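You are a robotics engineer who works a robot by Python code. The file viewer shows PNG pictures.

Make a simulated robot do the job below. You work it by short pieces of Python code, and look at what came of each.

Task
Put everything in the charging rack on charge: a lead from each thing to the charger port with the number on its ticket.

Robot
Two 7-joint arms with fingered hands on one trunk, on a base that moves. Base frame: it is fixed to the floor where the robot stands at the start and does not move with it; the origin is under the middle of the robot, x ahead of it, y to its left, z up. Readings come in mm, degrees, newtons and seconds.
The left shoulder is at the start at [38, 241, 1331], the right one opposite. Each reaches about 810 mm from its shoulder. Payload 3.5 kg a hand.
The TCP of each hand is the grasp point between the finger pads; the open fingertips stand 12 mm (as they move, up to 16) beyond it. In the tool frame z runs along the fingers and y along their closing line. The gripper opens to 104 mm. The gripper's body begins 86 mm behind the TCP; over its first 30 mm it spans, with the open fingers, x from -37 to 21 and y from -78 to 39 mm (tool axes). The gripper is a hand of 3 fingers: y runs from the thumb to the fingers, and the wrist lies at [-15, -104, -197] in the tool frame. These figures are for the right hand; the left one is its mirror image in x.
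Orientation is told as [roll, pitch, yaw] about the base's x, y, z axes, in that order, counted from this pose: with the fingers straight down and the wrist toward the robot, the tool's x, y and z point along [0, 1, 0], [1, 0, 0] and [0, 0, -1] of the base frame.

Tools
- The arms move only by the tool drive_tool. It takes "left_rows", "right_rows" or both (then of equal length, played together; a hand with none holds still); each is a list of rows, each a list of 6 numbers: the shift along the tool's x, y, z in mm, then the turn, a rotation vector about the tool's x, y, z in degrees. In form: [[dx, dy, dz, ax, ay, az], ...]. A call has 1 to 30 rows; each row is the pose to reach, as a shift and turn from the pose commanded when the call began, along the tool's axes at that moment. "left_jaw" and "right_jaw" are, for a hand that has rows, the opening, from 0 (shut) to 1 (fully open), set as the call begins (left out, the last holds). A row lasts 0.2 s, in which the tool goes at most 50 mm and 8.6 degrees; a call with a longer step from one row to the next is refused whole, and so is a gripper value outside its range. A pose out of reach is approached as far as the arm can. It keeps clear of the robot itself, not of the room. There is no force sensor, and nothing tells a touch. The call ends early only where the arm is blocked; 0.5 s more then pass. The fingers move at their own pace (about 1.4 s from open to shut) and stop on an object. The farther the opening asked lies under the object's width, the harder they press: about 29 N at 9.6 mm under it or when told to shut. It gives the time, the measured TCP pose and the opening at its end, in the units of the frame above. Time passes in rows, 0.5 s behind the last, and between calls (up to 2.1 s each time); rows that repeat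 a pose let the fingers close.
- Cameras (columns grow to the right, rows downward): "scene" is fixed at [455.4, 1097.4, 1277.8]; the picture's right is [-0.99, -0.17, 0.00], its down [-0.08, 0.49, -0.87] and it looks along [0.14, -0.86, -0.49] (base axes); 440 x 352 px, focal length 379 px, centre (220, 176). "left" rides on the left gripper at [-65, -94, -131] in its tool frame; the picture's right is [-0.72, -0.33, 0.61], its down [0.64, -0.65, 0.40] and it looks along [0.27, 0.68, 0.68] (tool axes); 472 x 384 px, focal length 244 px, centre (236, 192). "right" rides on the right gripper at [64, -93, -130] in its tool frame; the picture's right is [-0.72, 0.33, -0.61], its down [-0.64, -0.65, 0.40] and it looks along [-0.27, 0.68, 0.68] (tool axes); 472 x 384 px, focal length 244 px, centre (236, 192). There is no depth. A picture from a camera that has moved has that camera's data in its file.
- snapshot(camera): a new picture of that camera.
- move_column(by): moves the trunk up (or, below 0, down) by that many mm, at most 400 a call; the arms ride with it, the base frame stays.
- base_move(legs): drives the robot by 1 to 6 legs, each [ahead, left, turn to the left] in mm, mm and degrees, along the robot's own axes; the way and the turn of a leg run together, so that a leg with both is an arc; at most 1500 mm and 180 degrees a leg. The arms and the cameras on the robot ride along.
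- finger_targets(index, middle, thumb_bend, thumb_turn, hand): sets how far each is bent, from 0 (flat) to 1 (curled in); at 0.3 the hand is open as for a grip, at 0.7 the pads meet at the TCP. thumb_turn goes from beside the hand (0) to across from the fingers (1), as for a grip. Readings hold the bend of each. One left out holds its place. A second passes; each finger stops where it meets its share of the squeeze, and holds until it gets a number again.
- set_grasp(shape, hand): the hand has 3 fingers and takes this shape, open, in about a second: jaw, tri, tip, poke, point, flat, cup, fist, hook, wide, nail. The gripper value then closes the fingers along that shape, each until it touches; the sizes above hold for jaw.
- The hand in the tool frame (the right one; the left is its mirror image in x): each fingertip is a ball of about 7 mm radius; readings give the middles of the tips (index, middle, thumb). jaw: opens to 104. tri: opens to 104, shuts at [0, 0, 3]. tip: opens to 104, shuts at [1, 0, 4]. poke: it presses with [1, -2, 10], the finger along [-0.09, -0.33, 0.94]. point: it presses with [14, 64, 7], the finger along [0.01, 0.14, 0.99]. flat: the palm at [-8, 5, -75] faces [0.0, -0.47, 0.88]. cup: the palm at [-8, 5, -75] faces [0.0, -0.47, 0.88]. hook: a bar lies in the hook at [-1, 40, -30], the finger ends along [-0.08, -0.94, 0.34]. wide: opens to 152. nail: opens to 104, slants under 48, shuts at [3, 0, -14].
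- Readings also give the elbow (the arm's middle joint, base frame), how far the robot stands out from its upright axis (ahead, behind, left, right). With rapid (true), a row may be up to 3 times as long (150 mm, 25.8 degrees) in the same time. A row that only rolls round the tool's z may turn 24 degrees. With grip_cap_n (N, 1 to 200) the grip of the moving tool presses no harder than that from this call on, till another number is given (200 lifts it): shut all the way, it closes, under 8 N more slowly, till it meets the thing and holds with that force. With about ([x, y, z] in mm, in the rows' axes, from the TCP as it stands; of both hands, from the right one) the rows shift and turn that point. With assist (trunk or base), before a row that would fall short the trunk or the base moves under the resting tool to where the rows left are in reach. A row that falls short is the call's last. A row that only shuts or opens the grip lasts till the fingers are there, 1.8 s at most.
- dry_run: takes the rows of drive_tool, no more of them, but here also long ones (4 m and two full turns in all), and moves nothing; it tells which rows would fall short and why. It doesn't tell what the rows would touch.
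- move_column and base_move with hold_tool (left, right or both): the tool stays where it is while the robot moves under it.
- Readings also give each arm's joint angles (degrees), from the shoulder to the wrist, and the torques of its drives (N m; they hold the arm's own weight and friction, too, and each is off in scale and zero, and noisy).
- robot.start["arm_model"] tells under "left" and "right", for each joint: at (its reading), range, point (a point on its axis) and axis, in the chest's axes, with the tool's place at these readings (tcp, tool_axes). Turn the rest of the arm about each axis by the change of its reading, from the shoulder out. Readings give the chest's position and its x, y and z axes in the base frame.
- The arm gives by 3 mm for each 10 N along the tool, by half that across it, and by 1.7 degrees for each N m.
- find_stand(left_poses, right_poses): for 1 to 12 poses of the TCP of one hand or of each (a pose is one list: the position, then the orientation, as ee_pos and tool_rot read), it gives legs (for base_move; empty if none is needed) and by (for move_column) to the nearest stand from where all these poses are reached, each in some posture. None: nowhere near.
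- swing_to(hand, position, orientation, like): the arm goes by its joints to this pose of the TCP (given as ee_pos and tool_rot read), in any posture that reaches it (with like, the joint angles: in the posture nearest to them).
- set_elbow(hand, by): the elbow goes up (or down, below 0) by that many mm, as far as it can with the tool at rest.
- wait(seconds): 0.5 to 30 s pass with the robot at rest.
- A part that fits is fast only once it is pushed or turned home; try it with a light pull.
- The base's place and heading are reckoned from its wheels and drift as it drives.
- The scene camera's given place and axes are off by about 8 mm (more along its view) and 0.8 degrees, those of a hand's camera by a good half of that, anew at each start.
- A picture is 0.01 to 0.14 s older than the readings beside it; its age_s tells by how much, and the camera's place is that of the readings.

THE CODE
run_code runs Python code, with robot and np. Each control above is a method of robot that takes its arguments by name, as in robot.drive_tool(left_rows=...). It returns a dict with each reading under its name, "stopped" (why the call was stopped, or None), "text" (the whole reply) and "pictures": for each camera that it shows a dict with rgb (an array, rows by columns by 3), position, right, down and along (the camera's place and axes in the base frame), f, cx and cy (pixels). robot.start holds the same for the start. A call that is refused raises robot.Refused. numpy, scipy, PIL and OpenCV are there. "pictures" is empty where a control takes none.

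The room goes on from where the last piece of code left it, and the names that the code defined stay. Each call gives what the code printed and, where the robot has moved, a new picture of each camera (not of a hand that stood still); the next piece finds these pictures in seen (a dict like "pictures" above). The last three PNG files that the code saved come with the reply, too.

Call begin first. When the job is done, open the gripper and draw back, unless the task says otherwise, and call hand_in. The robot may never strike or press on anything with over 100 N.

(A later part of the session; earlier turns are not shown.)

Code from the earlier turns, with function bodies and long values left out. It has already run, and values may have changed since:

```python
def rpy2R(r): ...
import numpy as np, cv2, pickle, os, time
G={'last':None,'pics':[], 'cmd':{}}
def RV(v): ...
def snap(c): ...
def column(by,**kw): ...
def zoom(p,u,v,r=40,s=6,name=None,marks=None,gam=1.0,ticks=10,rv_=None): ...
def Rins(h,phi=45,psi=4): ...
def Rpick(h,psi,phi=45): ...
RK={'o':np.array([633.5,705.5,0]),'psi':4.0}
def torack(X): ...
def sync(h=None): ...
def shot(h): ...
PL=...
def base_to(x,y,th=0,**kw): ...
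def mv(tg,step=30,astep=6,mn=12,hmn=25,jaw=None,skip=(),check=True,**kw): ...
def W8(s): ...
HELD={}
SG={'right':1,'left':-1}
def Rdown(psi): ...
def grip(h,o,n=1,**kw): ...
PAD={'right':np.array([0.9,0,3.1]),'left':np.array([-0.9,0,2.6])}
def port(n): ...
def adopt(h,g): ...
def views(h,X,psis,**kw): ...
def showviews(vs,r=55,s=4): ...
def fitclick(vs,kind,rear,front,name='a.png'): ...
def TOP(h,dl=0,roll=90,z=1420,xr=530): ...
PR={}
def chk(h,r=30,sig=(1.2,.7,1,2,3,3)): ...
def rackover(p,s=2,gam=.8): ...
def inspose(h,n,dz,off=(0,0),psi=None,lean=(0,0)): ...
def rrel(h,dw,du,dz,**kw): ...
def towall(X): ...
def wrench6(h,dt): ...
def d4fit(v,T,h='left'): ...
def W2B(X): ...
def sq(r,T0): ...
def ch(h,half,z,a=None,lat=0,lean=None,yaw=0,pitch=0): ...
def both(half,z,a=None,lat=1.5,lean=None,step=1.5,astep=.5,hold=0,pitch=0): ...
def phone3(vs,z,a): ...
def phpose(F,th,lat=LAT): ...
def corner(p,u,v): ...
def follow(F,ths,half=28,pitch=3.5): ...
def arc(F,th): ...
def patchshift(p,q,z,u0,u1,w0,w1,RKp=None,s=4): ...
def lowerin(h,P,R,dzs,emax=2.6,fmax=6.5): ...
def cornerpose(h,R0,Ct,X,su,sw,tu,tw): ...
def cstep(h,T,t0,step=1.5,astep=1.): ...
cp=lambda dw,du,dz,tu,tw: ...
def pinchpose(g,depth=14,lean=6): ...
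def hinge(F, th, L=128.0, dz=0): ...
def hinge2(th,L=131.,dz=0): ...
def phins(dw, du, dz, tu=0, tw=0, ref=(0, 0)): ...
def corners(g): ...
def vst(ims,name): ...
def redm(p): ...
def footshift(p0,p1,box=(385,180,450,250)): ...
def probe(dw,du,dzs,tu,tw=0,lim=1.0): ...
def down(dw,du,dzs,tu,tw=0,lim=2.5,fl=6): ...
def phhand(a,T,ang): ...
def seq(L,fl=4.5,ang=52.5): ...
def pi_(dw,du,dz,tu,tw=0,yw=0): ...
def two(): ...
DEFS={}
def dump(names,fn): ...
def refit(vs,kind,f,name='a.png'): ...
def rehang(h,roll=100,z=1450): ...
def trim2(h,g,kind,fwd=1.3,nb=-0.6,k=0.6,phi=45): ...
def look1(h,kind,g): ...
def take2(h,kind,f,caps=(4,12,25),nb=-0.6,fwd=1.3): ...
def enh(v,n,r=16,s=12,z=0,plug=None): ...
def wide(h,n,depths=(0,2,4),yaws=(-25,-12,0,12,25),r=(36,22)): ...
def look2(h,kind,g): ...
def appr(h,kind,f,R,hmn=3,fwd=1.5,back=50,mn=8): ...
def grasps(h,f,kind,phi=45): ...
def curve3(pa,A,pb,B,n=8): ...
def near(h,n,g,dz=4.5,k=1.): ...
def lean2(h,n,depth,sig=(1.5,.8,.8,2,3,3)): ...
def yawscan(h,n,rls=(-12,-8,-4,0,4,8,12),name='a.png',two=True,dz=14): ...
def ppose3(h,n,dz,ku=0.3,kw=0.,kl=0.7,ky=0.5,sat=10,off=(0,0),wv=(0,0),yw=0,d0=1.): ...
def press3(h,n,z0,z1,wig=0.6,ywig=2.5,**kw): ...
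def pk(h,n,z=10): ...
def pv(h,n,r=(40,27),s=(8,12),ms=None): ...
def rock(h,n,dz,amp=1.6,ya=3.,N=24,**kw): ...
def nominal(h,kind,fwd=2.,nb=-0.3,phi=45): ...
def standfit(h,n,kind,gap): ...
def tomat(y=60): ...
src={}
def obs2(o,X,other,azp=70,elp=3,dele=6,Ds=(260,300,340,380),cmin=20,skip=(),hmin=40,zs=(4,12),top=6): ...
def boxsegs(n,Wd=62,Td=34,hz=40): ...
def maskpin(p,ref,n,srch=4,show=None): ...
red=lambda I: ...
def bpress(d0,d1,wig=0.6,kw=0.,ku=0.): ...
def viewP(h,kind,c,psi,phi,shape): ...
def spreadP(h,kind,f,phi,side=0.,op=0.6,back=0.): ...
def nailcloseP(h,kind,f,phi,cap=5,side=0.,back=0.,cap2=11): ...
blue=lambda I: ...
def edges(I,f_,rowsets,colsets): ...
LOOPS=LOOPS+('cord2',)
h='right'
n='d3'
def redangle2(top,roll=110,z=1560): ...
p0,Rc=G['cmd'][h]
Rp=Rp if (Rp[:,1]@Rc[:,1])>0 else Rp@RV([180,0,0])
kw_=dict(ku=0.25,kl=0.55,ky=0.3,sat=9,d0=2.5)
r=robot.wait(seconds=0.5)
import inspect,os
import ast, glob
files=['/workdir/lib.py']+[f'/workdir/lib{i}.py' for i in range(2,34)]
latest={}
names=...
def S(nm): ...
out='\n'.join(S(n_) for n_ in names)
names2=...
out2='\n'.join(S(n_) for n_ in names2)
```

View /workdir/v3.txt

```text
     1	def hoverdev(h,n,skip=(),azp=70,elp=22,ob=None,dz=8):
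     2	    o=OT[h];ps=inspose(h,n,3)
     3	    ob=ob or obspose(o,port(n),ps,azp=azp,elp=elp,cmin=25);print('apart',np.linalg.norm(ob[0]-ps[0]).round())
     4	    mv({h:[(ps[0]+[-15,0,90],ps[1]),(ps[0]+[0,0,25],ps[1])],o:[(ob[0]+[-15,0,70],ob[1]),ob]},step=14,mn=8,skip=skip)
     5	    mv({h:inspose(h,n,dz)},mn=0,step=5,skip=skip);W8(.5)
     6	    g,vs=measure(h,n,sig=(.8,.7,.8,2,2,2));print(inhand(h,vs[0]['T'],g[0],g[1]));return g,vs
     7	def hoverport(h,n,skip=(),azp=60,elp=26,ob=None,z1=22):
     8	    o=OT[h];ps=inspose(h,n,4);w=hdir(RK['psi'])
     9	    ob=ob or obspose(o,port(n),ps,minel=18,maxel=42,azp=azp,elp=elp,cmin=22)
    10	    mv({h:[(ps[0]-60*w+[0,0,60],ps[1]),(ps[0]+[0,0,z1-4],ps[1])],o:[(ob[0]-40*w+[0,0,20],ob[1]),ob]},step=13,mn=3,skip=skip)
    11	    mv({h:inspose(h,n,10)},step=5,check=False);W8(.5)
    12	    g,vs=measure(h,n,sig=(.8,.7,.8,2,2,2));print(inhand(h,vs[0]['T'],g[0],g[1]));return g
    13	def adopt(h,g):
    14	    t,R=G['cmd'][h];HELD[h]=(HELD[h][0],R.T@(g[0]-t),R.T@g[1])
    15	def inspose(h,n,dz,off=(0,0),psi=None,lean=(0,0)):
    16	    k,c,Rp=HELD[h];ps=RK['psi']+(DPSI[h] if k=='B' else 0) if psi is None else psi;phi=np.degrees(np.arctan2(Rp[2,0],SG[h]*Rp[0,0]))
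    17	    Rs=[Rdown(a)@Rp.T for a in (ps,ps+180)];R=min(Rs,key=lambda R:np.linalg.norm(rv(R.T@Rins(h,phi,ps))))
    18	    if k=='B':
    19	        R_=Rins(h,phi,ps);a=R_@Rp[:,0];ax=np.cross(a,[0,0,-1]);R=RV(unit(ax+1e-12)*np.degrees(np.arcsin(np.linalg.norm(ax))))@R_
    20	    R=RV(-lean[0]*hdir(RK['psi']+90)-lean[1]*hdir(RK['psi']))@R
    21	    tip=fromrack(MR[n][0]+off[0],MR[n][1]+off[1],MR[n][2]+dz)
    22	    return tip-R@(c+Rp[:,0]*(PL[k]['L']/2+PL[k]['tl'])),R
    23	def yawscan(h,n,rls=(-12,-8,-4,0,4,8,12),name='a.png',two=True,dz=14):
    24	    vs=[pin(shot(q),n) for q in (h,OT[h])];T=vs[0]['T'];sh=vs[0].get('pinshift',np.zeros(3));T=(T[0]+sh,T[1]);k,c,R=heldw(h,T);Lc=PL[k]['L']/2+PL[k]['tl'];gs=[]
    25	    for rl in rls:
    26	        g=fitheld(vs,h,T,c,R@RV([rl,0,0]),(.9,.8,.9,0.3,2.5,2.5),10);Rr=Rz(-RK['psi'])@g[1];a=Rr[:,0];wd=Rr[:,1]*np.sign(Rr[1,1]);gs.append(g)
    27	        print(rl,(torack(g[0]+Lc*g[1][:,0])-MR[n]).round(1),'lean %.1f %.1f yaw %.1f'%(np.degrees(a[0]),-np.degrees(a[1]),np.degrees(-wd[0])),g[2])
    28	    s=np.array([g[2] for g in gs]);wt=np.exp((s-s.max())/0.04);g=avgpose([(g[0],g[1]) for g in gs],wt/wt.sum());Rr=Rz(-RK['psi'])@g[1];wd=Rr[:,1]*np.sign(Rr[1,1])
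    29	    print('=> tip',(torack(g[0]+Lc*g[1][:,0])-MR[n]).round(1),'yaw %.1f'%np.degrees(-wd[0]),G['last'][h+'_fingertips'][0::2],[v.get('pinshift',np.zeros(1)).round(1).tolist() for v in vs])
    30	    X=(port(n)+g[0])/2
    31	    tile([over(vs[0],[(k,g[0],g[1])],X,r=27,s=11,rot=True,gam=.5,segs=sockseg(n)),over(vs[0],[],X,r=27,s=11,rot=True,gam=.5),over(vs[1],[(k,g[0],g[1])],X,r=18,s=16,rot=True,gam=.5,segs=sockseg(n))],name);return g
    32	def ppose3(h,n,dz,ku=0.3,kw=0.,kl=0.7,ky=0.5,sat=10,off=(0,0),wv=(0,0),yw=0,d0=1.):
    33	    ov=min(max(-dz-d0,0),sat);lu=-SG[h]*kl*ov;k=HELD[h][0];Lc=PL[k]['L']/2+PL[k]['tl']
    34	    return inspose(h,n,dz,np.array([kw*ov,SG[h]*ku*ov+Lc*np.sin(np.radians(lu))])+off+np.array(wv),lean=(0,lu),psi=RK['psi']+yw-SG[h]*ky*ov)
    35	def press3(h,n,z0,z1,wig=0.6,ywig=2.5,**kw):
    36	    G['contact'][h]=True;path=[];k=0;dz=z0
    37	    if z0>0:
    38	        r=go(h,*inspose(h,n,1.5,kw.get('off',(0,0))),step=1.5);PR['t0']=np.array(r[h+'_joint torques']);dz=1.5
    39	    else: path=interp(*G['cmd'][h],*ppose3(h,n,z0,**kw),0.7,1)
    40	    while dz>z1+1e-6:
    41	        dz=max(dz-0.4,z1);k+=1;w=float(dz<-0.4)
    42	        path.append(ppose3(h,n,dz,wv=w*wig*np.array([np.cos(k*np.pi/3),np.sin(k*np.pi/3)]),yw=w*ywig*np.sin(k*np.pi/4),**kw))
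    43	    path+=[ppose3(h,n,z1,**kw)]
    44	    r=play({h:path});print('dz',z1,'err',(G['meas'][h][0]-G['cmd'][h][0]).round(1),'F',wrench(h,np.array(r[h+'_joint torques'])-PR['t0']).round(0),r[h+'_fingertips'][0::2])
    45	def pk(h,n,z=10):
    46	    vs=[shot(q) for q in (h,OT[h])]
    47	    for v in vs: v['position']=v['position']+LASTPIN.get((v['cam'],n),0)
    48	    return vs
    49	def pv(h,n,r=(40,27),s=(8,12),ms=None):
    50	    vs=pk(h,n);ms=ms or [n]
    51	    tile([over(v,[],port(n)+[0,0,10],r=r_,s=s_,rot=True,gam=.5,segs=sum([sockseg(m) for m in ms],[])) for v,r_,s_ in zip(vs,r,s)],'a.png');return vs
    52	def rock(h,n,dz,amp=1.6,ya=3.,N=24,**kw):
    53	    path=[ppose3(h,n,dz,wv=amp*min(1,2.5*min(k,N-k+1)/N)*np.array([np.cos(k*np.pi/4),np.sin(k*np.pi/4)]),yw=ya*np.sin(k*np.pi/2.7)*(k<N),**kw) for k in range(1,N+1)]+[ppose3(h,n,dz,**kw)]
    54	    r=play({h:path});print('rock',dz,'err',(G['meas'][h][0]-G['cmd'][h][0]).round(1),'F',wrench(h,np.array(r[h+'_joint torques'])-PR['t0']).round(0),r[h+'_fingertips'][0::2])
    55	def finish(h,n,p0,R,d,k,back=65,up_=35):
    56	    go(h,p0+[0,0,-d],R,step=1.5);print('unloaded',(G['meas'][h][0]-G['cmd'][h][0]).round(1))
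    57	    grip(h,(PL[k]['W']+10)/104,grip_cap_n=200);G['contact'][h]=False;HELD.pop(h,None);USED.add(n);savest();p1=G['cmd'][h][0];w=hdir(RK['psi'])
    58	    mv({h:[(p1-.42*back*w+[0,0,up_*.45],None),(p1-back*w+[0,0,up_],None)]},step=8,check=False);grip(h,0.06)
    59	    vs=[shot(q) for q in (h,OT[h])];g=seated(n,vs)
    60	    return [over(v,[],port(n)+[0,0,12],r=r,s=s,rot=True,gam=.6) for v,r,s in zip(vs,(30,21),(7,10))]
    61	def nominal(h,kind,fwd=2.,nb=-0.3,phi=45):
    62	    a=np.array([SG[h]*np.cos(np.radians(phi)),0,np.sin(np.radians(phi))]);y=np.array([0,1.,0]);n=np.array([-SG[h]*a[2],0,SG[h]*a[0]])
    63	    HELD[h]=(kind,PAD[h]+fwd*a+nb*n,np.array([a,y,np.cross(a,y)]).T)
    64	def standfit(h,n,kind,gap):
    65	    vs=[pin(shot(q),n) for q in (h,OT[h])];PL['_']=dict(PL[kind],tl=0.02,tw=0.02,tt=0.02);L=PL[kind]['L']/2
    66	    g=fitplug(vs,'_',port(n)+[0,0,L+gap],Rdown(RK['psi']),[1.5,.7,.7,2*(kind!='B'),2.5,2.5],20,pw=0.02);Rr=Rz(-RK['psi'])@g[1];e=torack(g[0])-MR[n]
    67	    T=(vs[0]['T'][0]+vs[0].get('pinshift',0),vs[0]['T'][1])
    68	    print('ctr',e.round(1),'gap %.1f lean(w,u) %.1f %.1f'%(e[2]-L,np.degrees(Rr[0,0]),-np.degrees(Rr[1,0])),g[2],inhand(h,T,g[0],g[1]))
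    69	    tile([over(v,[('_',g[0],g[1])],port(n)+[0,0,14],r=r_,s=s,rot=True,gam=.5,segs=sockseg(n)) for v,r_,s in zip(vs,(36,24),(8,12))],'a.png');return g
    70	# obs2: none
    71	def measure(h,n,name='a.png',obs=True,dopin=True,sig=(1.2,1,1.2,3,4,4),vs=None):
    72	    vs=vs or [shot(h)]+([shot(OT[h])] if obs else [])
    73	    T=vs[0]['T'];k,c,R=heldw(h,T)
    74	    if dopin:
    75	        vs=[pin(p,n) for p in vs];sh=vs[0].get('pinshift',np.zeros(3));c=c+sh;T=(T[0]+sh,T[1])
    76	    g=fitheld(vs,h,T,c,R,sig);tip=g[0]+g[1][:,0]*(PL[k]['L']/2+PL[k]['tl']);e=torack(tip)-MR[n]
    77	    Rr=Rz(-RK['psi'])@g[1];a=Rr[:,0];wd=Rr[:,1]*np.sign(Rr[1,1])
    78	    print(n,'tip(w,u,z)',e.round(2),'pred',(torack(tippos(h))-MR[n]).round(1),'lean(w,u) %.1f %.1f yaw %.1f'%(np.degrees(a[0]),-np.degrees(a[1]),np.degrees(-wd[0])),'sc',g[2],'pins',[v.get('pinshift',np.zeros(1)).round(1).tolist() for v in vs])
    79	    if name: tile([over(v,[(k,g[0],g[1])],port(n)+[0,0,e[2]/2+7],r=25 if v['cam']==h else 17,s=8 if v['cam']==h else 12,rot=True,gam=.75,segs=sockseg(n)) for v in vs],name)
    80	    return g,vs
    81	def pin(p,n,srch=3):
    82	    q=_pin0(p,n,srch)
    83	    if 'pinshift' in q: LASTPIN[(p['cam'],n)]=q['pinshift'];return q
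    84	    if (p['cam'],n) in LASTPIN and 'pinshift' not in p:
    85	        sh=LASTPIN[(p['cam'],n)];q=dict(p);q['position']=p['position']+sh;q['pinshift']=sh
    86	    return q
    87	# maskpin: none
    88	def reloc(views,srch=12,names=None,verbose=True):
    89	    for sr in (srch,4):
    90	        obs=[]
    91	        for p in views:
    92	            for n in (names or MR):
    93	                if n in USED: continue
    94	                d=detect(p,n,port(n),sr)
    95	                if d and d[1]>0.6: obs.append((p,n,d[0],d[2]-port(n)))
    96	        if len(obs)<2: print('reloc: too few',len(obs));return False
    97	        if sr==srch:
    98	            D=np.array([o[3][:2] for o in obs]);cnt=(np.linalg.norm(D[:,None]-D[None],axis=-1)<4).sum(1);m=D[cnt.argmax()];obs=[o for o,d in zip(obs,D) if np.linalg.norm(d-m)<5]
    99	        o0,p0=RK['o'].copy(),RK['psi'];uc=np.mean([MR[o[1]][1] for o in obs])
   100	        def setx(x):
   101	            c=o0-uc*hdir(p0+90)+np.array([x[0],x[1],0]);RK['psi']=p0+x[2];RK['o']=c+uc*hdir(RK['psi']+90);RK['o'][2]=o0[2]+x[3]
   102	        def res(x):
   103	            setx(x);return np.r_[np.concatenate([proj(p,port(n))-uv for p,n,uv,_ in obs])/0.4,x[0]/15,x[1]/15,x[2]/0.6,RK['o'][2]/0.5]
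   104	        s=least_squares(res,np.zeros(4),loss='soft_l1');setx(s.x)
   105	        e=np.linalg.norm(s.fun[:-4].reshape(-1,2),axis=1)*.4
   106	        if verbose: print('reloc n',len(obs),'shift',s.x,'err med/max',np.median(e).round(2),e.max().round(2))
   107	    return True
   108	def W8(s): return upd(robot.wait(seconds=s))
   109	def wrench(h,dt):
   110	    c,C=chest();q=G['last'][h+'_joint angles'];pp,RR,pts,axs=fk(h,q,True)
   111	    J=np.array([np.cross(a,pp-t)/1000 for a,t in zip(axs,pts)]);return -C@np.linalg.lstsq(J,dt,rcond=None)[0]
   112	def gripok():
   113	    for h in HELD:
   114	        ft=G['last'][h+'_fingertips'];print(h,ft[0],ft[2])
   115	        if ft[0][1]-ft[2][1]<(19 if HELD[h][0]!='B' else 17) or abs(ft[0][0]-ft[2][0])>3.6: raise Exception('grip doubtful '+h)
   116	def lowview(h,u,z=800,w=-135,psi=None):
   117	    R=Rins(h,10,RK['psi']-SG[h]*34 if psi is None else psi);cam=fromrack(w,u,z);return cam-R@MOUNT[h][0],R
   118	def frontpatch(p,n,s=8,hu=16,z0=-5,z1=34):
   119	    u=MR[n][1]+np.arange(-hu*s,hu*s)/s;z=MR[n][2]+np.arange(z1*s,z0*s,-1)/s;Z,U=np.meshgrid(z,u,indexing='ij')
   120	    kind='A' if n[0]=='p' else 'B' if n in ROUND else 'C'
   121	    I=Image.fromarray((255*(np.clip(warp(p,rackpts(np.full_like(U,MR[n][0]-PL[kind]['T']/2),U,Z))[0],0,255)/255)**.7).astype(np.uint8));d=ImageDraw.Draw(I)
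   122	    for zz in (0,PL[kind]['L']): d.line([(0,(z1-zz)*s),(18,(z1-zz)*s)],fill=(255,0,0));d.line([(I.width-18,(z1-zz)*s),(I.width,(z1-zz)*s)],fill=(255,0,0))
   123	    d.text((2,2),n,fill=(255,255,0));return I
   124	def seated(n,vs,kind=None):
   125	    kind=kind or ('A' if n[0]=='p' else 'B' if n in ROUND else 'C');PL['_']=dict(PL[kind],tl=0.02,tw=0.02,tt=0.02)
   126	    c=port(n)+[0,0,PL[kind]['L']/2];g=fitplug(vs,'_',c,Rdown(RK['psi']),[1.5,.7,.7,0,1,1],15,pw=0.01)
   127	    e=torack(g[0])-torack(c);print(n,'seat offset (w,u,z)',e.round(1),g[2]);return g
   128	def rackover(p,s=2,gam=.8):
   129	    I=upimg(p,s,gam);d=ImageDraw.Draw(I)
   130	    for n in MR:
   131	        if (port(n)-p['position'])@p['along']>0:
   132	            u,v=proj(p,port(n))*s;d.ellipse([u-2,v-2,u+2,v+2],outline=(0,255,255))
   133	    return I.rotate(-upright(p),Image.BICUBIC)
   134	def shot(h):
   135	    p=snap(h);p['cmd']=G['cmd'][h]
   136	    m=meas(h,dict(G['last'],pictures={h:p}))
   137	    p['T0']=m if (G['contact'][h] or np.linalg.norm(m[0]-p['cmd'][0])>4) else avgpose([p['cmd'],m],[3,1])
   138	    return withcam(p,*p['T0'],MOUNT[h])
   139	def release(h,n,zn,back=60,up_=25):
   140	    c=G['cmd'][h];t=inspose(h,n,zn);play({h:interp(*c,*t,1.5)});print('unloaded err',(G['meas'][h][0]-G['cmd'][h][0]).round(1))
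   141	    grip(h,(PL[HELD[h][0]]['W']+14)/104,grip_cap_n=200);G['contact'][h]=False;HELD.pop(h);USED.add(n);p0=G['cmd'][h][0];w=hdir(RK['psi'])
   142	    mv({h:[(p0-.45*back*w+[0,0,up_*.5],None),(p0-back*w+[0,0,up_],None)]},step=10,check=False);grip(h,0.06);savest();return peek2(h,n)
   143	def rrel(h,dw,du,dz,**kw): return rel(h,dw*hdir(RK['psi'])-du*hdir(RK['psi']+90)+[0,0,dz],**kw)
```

```python
import subprocess
fs=sorted(glob.glob('/workdir/runs/*'),key=os.path.getmtime); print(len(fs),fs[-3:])
for nm in ['redangle2','tomat','obs2','maskpin','swap','TOP','views','letgo','approach','ownfit','chk','park']:
    found=None
    if nm in latest: found=latest[nm][1]
    else:
        for f in fs[::-1]:
            if os.path.isfile(f):
                try: s=open(f).read()
                except: continue
                if 'def '+nm+'(' in s:
                    try:
                        t=ast.parse(s)
                        for nd in ast.walk(t):
                            if isinstance(nd,ast.FunctionDef) and nd.name==nm: found=ast.get_source_segment(s,nd)
                    except Exception as e: pass
                    if found: break
    print(found or (nm+' not found'))
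```

```text
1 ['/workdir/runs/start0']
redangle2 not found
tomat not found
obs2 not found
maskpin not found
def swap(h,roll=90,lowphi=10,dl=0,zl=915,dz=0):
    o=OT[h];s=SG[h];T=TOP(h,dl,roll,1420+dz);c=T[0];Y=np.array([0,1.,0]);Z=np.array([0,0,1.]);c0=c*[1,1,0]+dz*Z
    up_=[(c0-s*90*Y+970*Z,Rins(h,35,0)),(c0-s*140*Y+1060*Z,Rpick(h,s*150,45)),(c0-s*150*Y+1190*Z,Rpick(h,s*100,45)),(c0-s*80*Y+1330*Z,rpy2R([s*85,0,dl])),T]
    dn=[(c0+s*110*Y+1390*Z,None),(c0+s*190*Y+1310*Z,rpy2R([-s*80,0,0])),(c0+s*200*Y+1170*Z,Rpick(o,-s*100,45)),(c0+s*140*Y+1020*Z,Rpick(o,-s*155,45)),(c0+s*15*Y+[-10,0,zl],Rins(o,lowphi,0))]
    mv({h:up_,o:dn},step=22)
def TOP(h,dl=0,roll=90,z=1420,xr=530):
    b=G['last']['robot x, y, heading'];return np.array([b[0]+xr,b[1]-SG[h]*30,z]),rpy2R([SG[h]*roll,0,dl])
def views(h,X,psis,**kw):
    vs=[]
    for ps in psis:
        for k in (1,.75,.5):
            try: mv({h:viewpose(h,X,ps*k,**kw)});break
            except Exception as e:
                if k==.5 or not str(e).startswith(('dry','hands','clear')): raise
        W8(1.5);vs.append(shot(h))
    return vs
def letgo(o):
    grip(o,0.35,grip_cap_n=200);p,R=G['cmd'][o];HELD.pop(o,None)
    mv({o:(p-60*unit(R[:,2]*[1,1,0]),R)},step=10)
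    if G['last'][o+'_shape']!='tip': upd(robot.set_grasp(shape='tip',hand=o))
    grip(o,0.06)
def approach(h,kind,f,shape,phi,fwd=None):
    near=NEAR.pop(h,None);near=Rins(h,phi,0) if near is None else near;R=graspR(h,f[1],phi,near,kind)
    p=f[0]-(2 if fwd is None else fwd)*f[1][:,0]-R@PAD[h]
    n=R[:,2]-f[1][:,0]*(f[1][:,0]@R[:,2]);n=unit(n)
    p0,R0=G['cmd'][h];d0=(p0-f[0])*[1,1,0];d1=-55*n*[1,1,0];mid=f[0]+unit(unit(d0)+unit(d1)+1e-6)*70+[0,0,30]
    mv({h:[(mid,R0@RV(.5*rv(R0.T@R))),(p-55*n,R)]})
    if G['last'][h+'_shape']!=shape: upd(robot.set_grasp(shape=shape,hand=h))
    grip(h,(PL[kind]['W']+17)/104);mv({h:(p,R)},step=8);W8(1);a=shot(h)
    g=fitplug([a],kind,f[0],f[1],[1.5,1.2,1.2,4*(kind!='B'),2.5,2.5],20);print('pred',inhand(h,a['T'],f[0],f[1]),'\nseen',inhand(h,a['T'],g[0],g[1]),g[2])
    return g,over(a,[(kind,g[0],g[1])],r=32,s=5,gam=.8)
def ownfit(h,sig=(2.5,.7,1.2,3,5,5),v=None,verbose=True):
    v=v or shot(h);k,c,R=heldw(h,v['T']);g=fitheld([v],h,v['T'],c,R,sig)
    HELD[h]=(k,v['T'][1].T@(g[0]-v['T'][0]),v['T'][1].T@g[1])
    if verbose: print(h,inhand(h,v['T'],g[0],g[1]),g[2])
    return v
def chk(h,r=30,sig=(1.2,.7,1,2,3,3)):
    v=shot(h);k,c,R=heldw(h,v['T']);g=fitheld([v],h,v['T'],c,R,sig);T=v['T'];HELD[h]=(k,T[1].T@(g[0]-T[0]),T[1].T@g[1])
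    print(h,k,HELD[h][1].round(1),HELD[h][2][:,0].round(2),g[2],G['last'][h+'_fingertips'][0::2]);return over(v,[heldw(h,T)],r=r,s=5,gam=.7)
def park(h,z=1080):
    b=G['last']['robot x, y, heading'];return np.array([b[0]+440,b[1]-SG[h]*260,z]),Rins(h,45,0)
at 4727 s; pictures: none, as the robot has not moved
```

```python
HELD.pop('right',None);G['contact']['right']=False
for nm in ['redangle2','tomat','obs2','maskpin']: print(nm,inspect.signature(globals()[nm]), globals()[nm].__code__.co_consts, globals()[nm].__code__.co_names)
vs=[shot('left'),shot('right')]
rackover(vs[0],2,.7).save('a.png');rackover(vs[1],2,.7).save('b.png')
print(torack(G['cmd']['left'][0]),torack(G['cmd']['right'][0]))
```

```text
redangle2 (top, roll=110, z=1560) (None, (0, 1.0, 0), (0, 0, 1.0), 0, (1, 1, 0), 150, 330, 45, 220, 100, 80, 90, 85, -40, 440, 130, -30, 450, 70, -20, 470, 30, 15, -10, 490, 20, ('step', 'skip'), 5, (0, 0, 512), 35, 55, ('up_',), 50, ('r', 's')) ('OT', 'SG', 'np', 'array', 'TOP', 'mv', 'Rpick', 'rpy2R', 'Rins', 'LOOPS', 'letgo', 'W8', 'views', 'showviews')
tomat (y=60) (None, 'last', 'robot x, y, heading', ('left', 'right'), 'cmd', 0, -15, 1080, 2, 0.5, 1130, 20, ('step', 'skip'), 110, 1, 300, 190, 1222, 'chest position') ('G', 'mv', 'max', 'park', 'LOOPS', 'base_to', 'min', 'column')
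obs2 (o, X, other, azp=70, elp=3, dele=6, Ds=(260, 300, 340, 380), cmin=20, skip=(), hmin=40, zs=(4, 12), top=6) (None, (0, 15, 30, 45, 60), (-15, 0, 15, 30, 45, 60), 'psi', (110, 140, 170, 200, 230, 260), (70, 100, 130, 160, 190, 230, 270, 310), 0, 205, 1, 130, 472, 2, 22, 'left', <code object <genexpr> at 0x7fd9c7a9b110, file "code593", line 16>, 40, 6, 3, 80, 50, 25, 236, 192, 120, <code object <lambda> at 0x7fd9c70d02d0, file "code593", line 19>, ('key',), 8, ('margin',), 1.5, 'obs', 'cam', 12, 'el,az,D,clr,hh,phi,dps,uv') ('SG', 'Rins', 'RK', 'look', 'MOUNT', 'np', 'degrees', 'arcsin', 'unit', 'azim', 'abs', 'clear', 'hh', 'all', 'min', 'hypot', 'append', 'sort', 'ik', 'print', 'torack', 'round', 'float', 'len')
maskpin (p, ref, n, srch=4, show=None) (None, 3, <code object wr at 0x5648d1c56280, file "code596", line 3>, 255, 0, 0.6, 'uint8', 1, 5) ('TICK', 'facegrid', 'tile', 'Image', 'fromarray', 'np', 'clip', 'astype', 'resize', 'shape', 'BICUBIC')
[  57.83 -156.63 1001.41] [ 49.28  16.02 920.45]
at 4727 s; pictures: a.png, b.png
```

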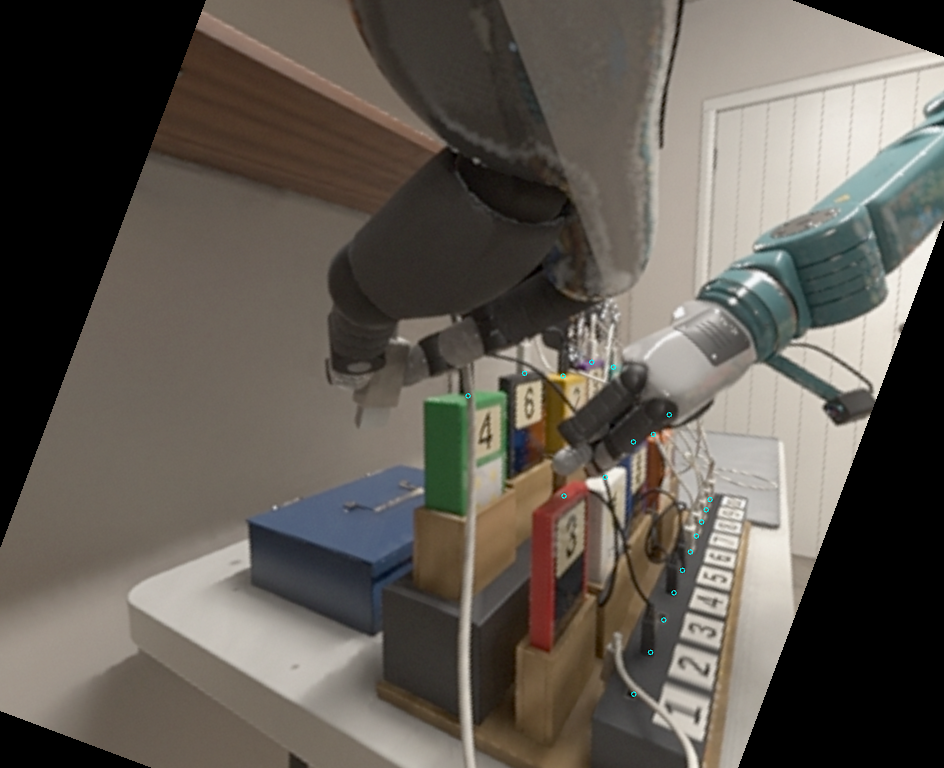

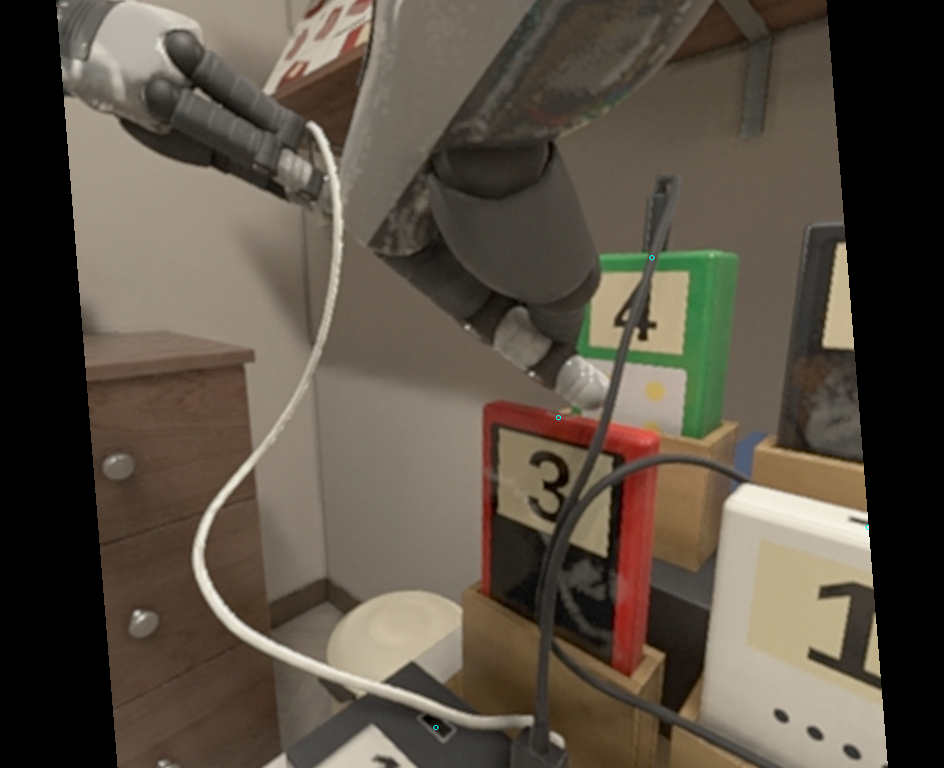

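```python
h='right'
rrel(h,0,-10,8,step=4)
grip(h,0.16,grip_cap_n=200);grip(h,0.06)
print(G['last']['right_fingertips'])
rrel(h,-25,-12,35,step=8)
rrel(h,-50,10,40,step=10)
vs=[shot('left'),shot('right')]
rackover(vs[0],2,.7).save('a.png');rackover(vs[1],2,.7).save('b.png')
print(G['last']['left_fingertips'])
```

```text
[[1.9, 5.4, 3.5], [-9.6, -4.7, -48.4], [1.3, -7.1, 1.6]]
[[-0.7, 11.5, 4.9], [9.6, -2.8, -57.7], [1.3, -13.6, 2.7]]
at 4734 s; pictures: scene, right, a.png, b.png
```

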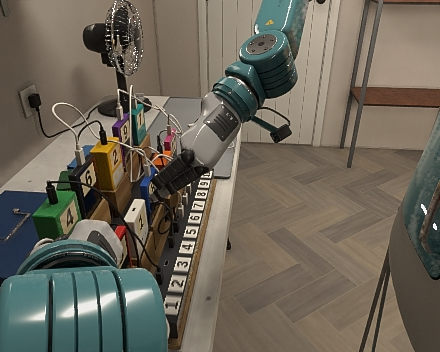

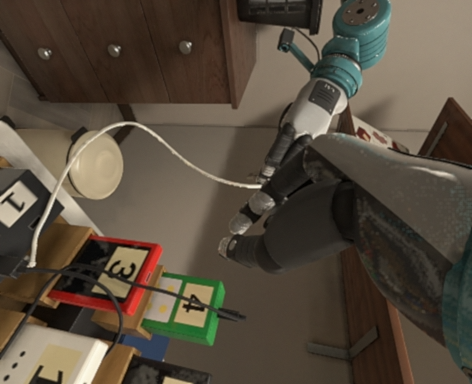

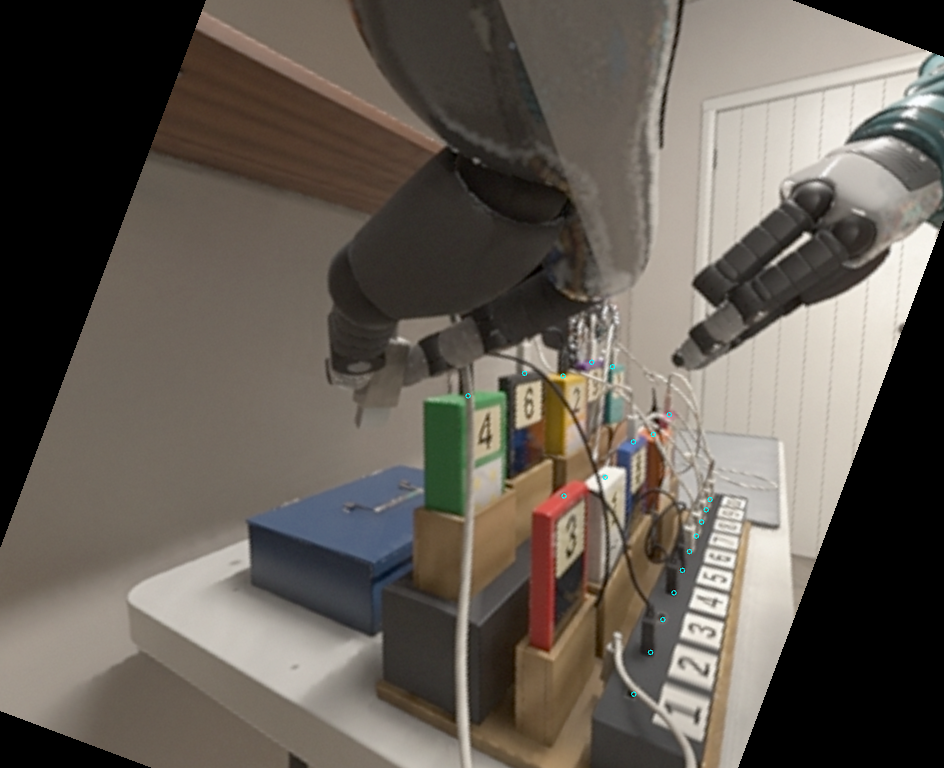

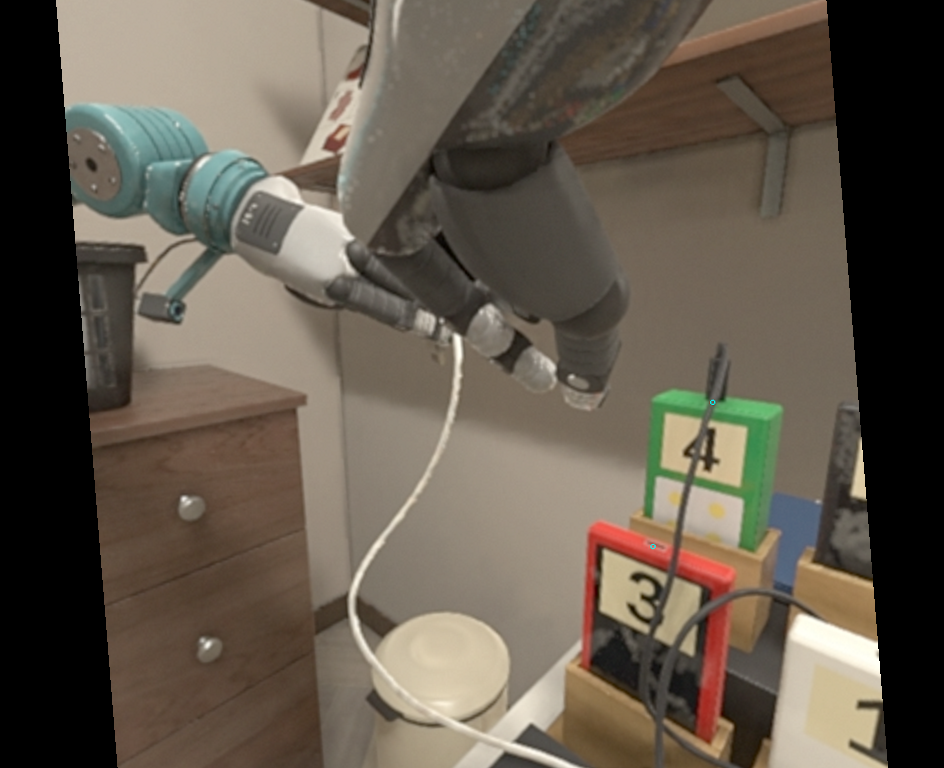

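```python
base_to(55,760,hold_tool='both');column(70);sync() if False else None
print(G['cmd']['left'][0],G['last']['left_ee_pos'],G['last']['robot x, y, heading'],G['last']['chest position'],SG)
h='left';o='right';s=SG[h];Y=np.array([0,1.,0]);Z=np.array([0,0,1.]);T=TOP(h,0,110,1560);c0=T[0]*[1,1,0]
mv({o:(c0+s*170*Y+[-60,0,1050],Rins(o,45,0))},step=14,skip=LOOPS)
mv({h:(c0-s*130*Y+1190*Z,Rpick(h,s*130,45))},step=12,skip=LOOPS)
vs=[shot('left'),shot('right')]
rackover(vs[0],2,.7).save('a.png');rackover(vs[1],2,.7).save('b.png')
print(G['last']['left_fingertips'])
```

```text
[ 594.9  929.  1070.3] [594.9, 929.0, 1070.3] [52.8, 765.7, -0.2] [69.3, 762.6, 1351.7] {'right': 1, 'left': -1}
[[-0.7, 11.5, 4.9], [9.6, -2.8, -57.7], [1.3, -13.6, 2.7]]
at 4744 s; pictures: scene, right, left, a.png, b.png
```

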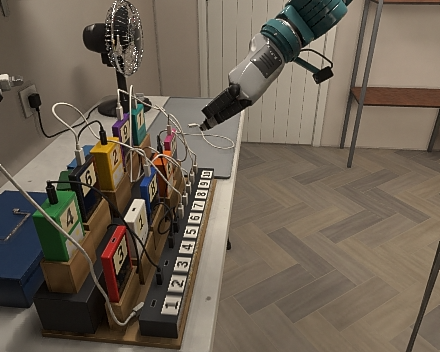

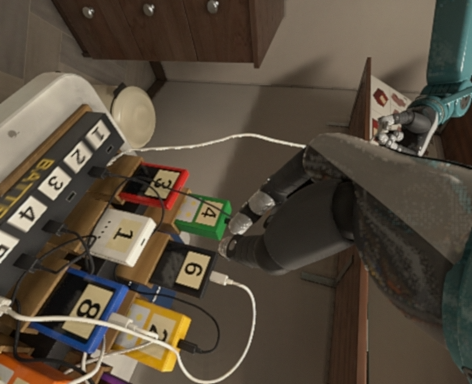

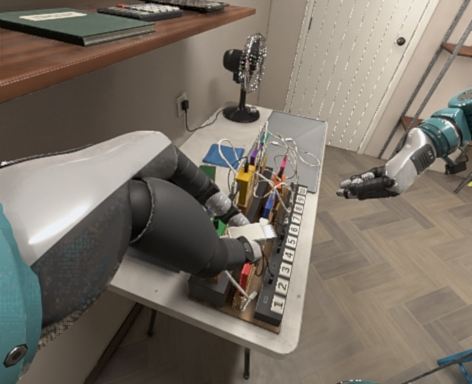

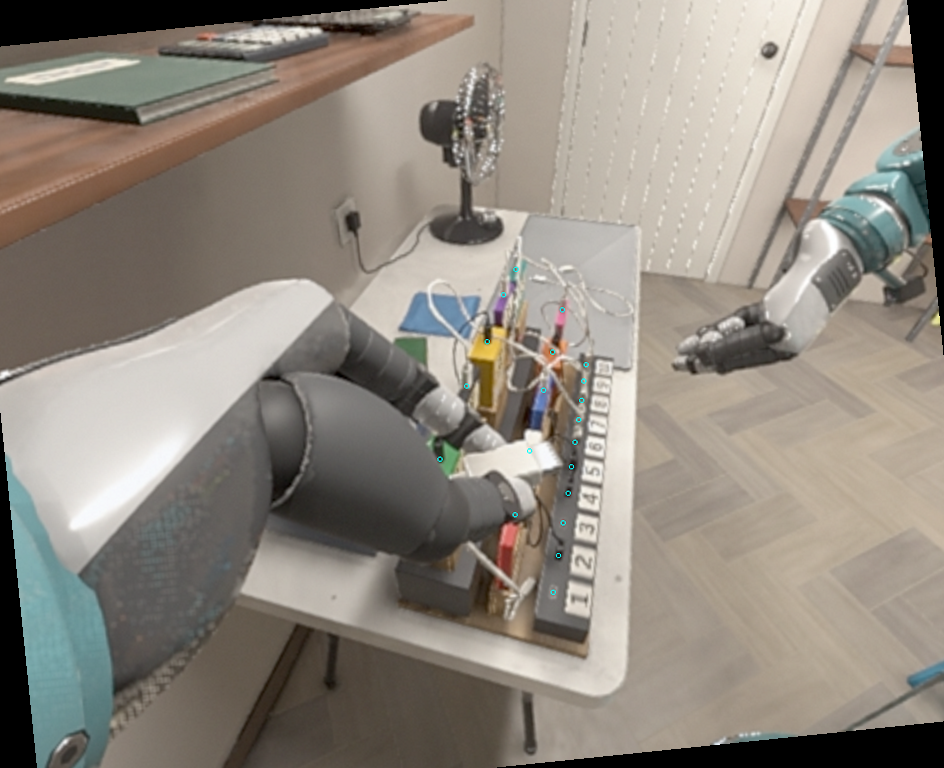

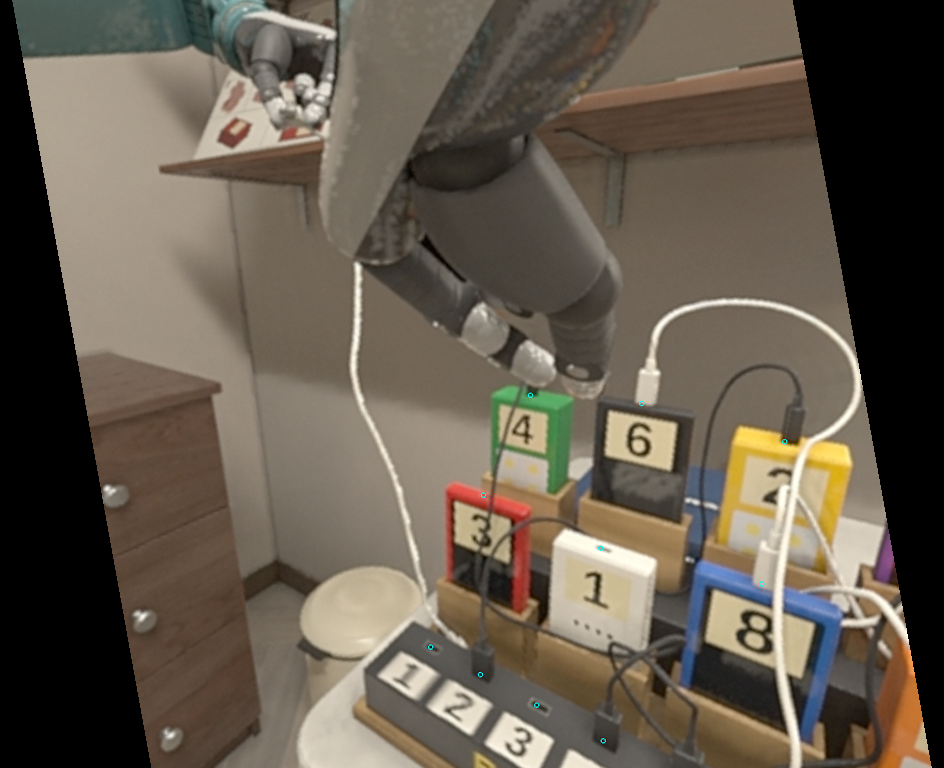

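```python
mv({h:(c0-s*110*Y+[-10,0,1290],Rpick(h,s*100,45))},step=10,skip=LOOPS)
v=snap('scene');zoom(v,120,280,70,5).save('a.png')
print(G['last']['left_fingertips'])
```

```text
[[-0.7, 11.5, 4.9], [9.6, -2.8, -57.7], [1.3, -13.6, 2.7]]
at 4747 s; pictures: scene, left, a.png
```

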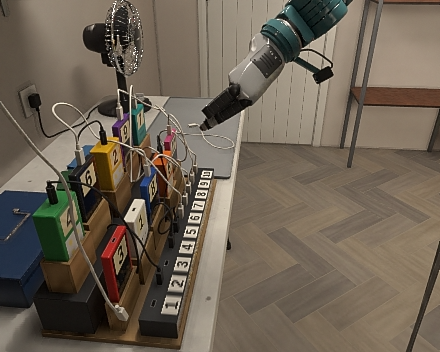

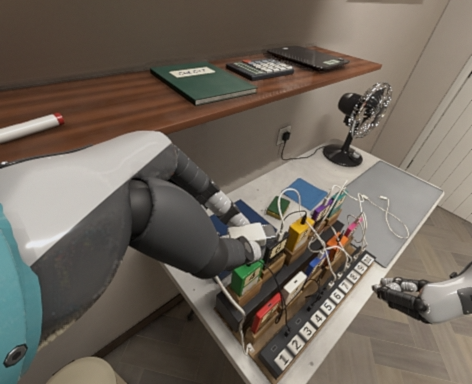

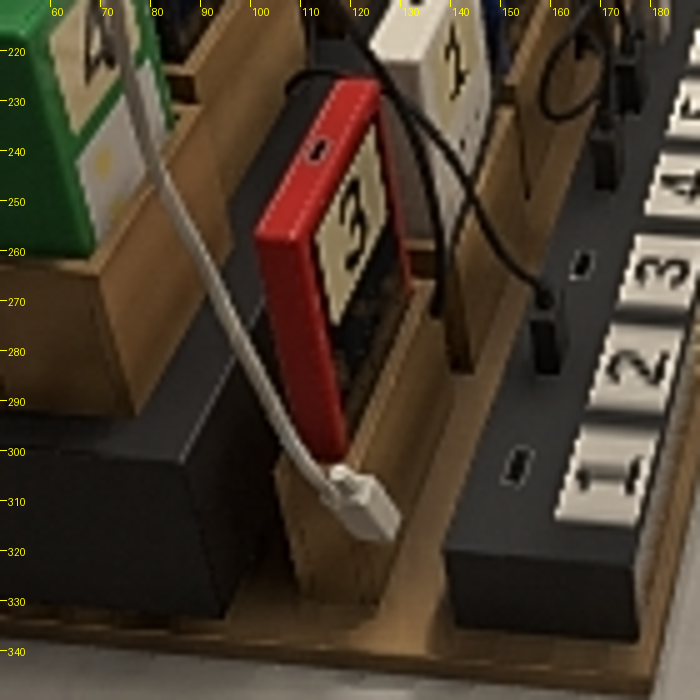

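```python
z=1560
mv({h:[(c0-s*80*Y+(z-90)*Z,rpy2R([s*85,0,0])),T],o:[(c0+s*170*Y+[-50,0,1090],None),(c0+s*170*Y+[-70,0,z-420],Rins(o,45,0))]},step=12,skip=LOOPS)
W8(7);I=chk('left');I.save('b.png')
vs=views(o,T[0]-[0,0,512],(-s*35,0,s*32),up_=55);showviews(vs,r=50,s=5)
```

```text
left A [-1.9  0.4  4.6] [-0.65 -0.09  0.76] 2.01 [[-0.7, 11.5, 4.9], [1.3, -13.6, 2.7]]
at 4771 s; pictures: scene, right, left, b.png, a.png
```

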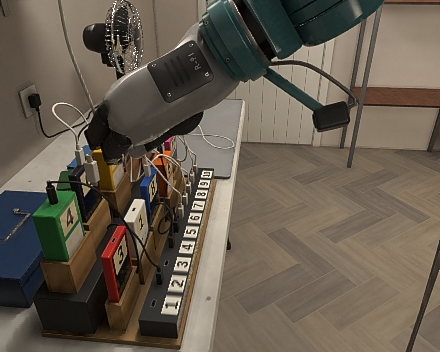

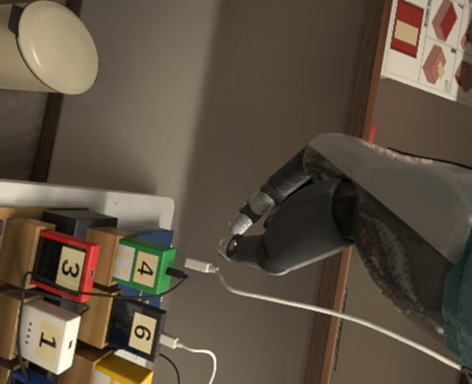

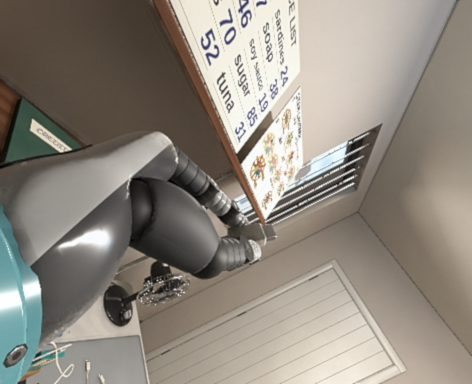

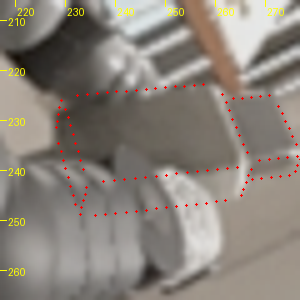

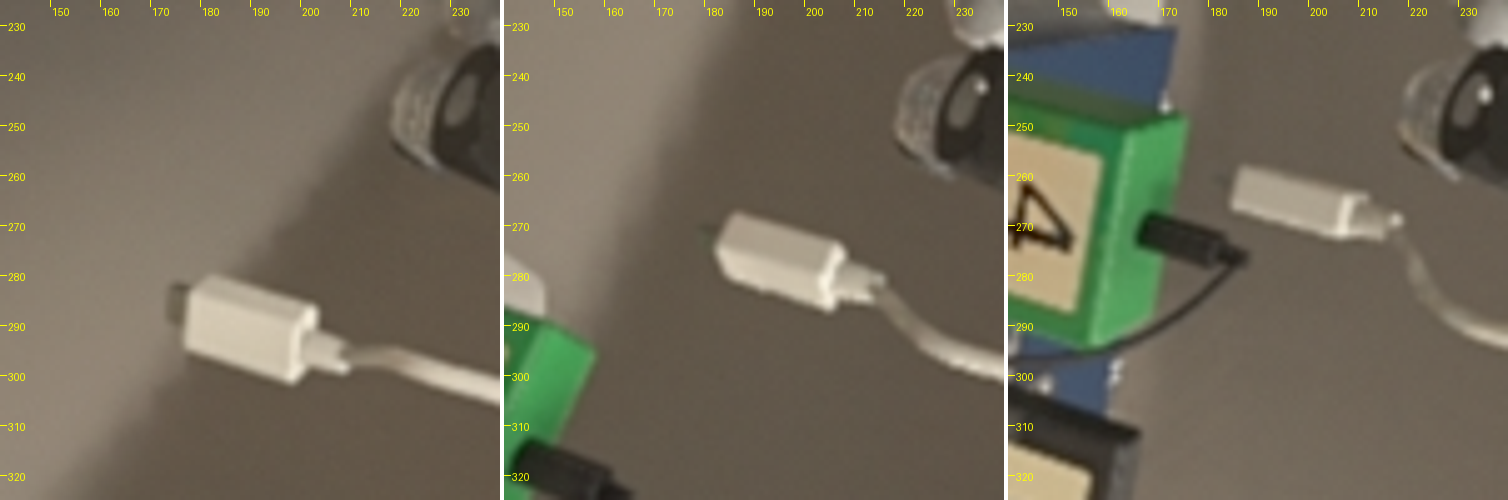

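```python
f=fitclick(vs,'C',[(201,294),(205.5,280),(208.5,268)],[(179.5,287.5),(184.5,274),(186,262.5)])
L=grasps('right',f,'C');print(PL['C'],PAD)
```

```text
C L 25.0 [0.79, 0.68, 0.33] [1.37, 0.47, 1.3] c [ 603.03  804.78 1050.43] axis [-0.05 -0.02 -1.  ] az 89 [2.66, 2.39, 2.91, 3.03, 2.92, 2.69] 3.05
1 [-44.  -3. 179.] z [-0.02  0.69 -0.72] ik 67.7 -13 clr (56.8, 'd6plug', 9) hh 312
-1 [-46.   3.  -1.] z [-0.05 -0.72 -0.69] ik 48.3 3 clr (84.7, 'back', 11) hh 171
{'W': 12.3, 'L': 24.7, 'T': 7.6, 'tw': 8.2, 'tt': 2.6, 'tl': 6.2} {'right': array([0.5, 0. , 3.6]), 'left': array([-0.5,  0. ,  3.3])}
at 4771 s; pictures: a.png
```

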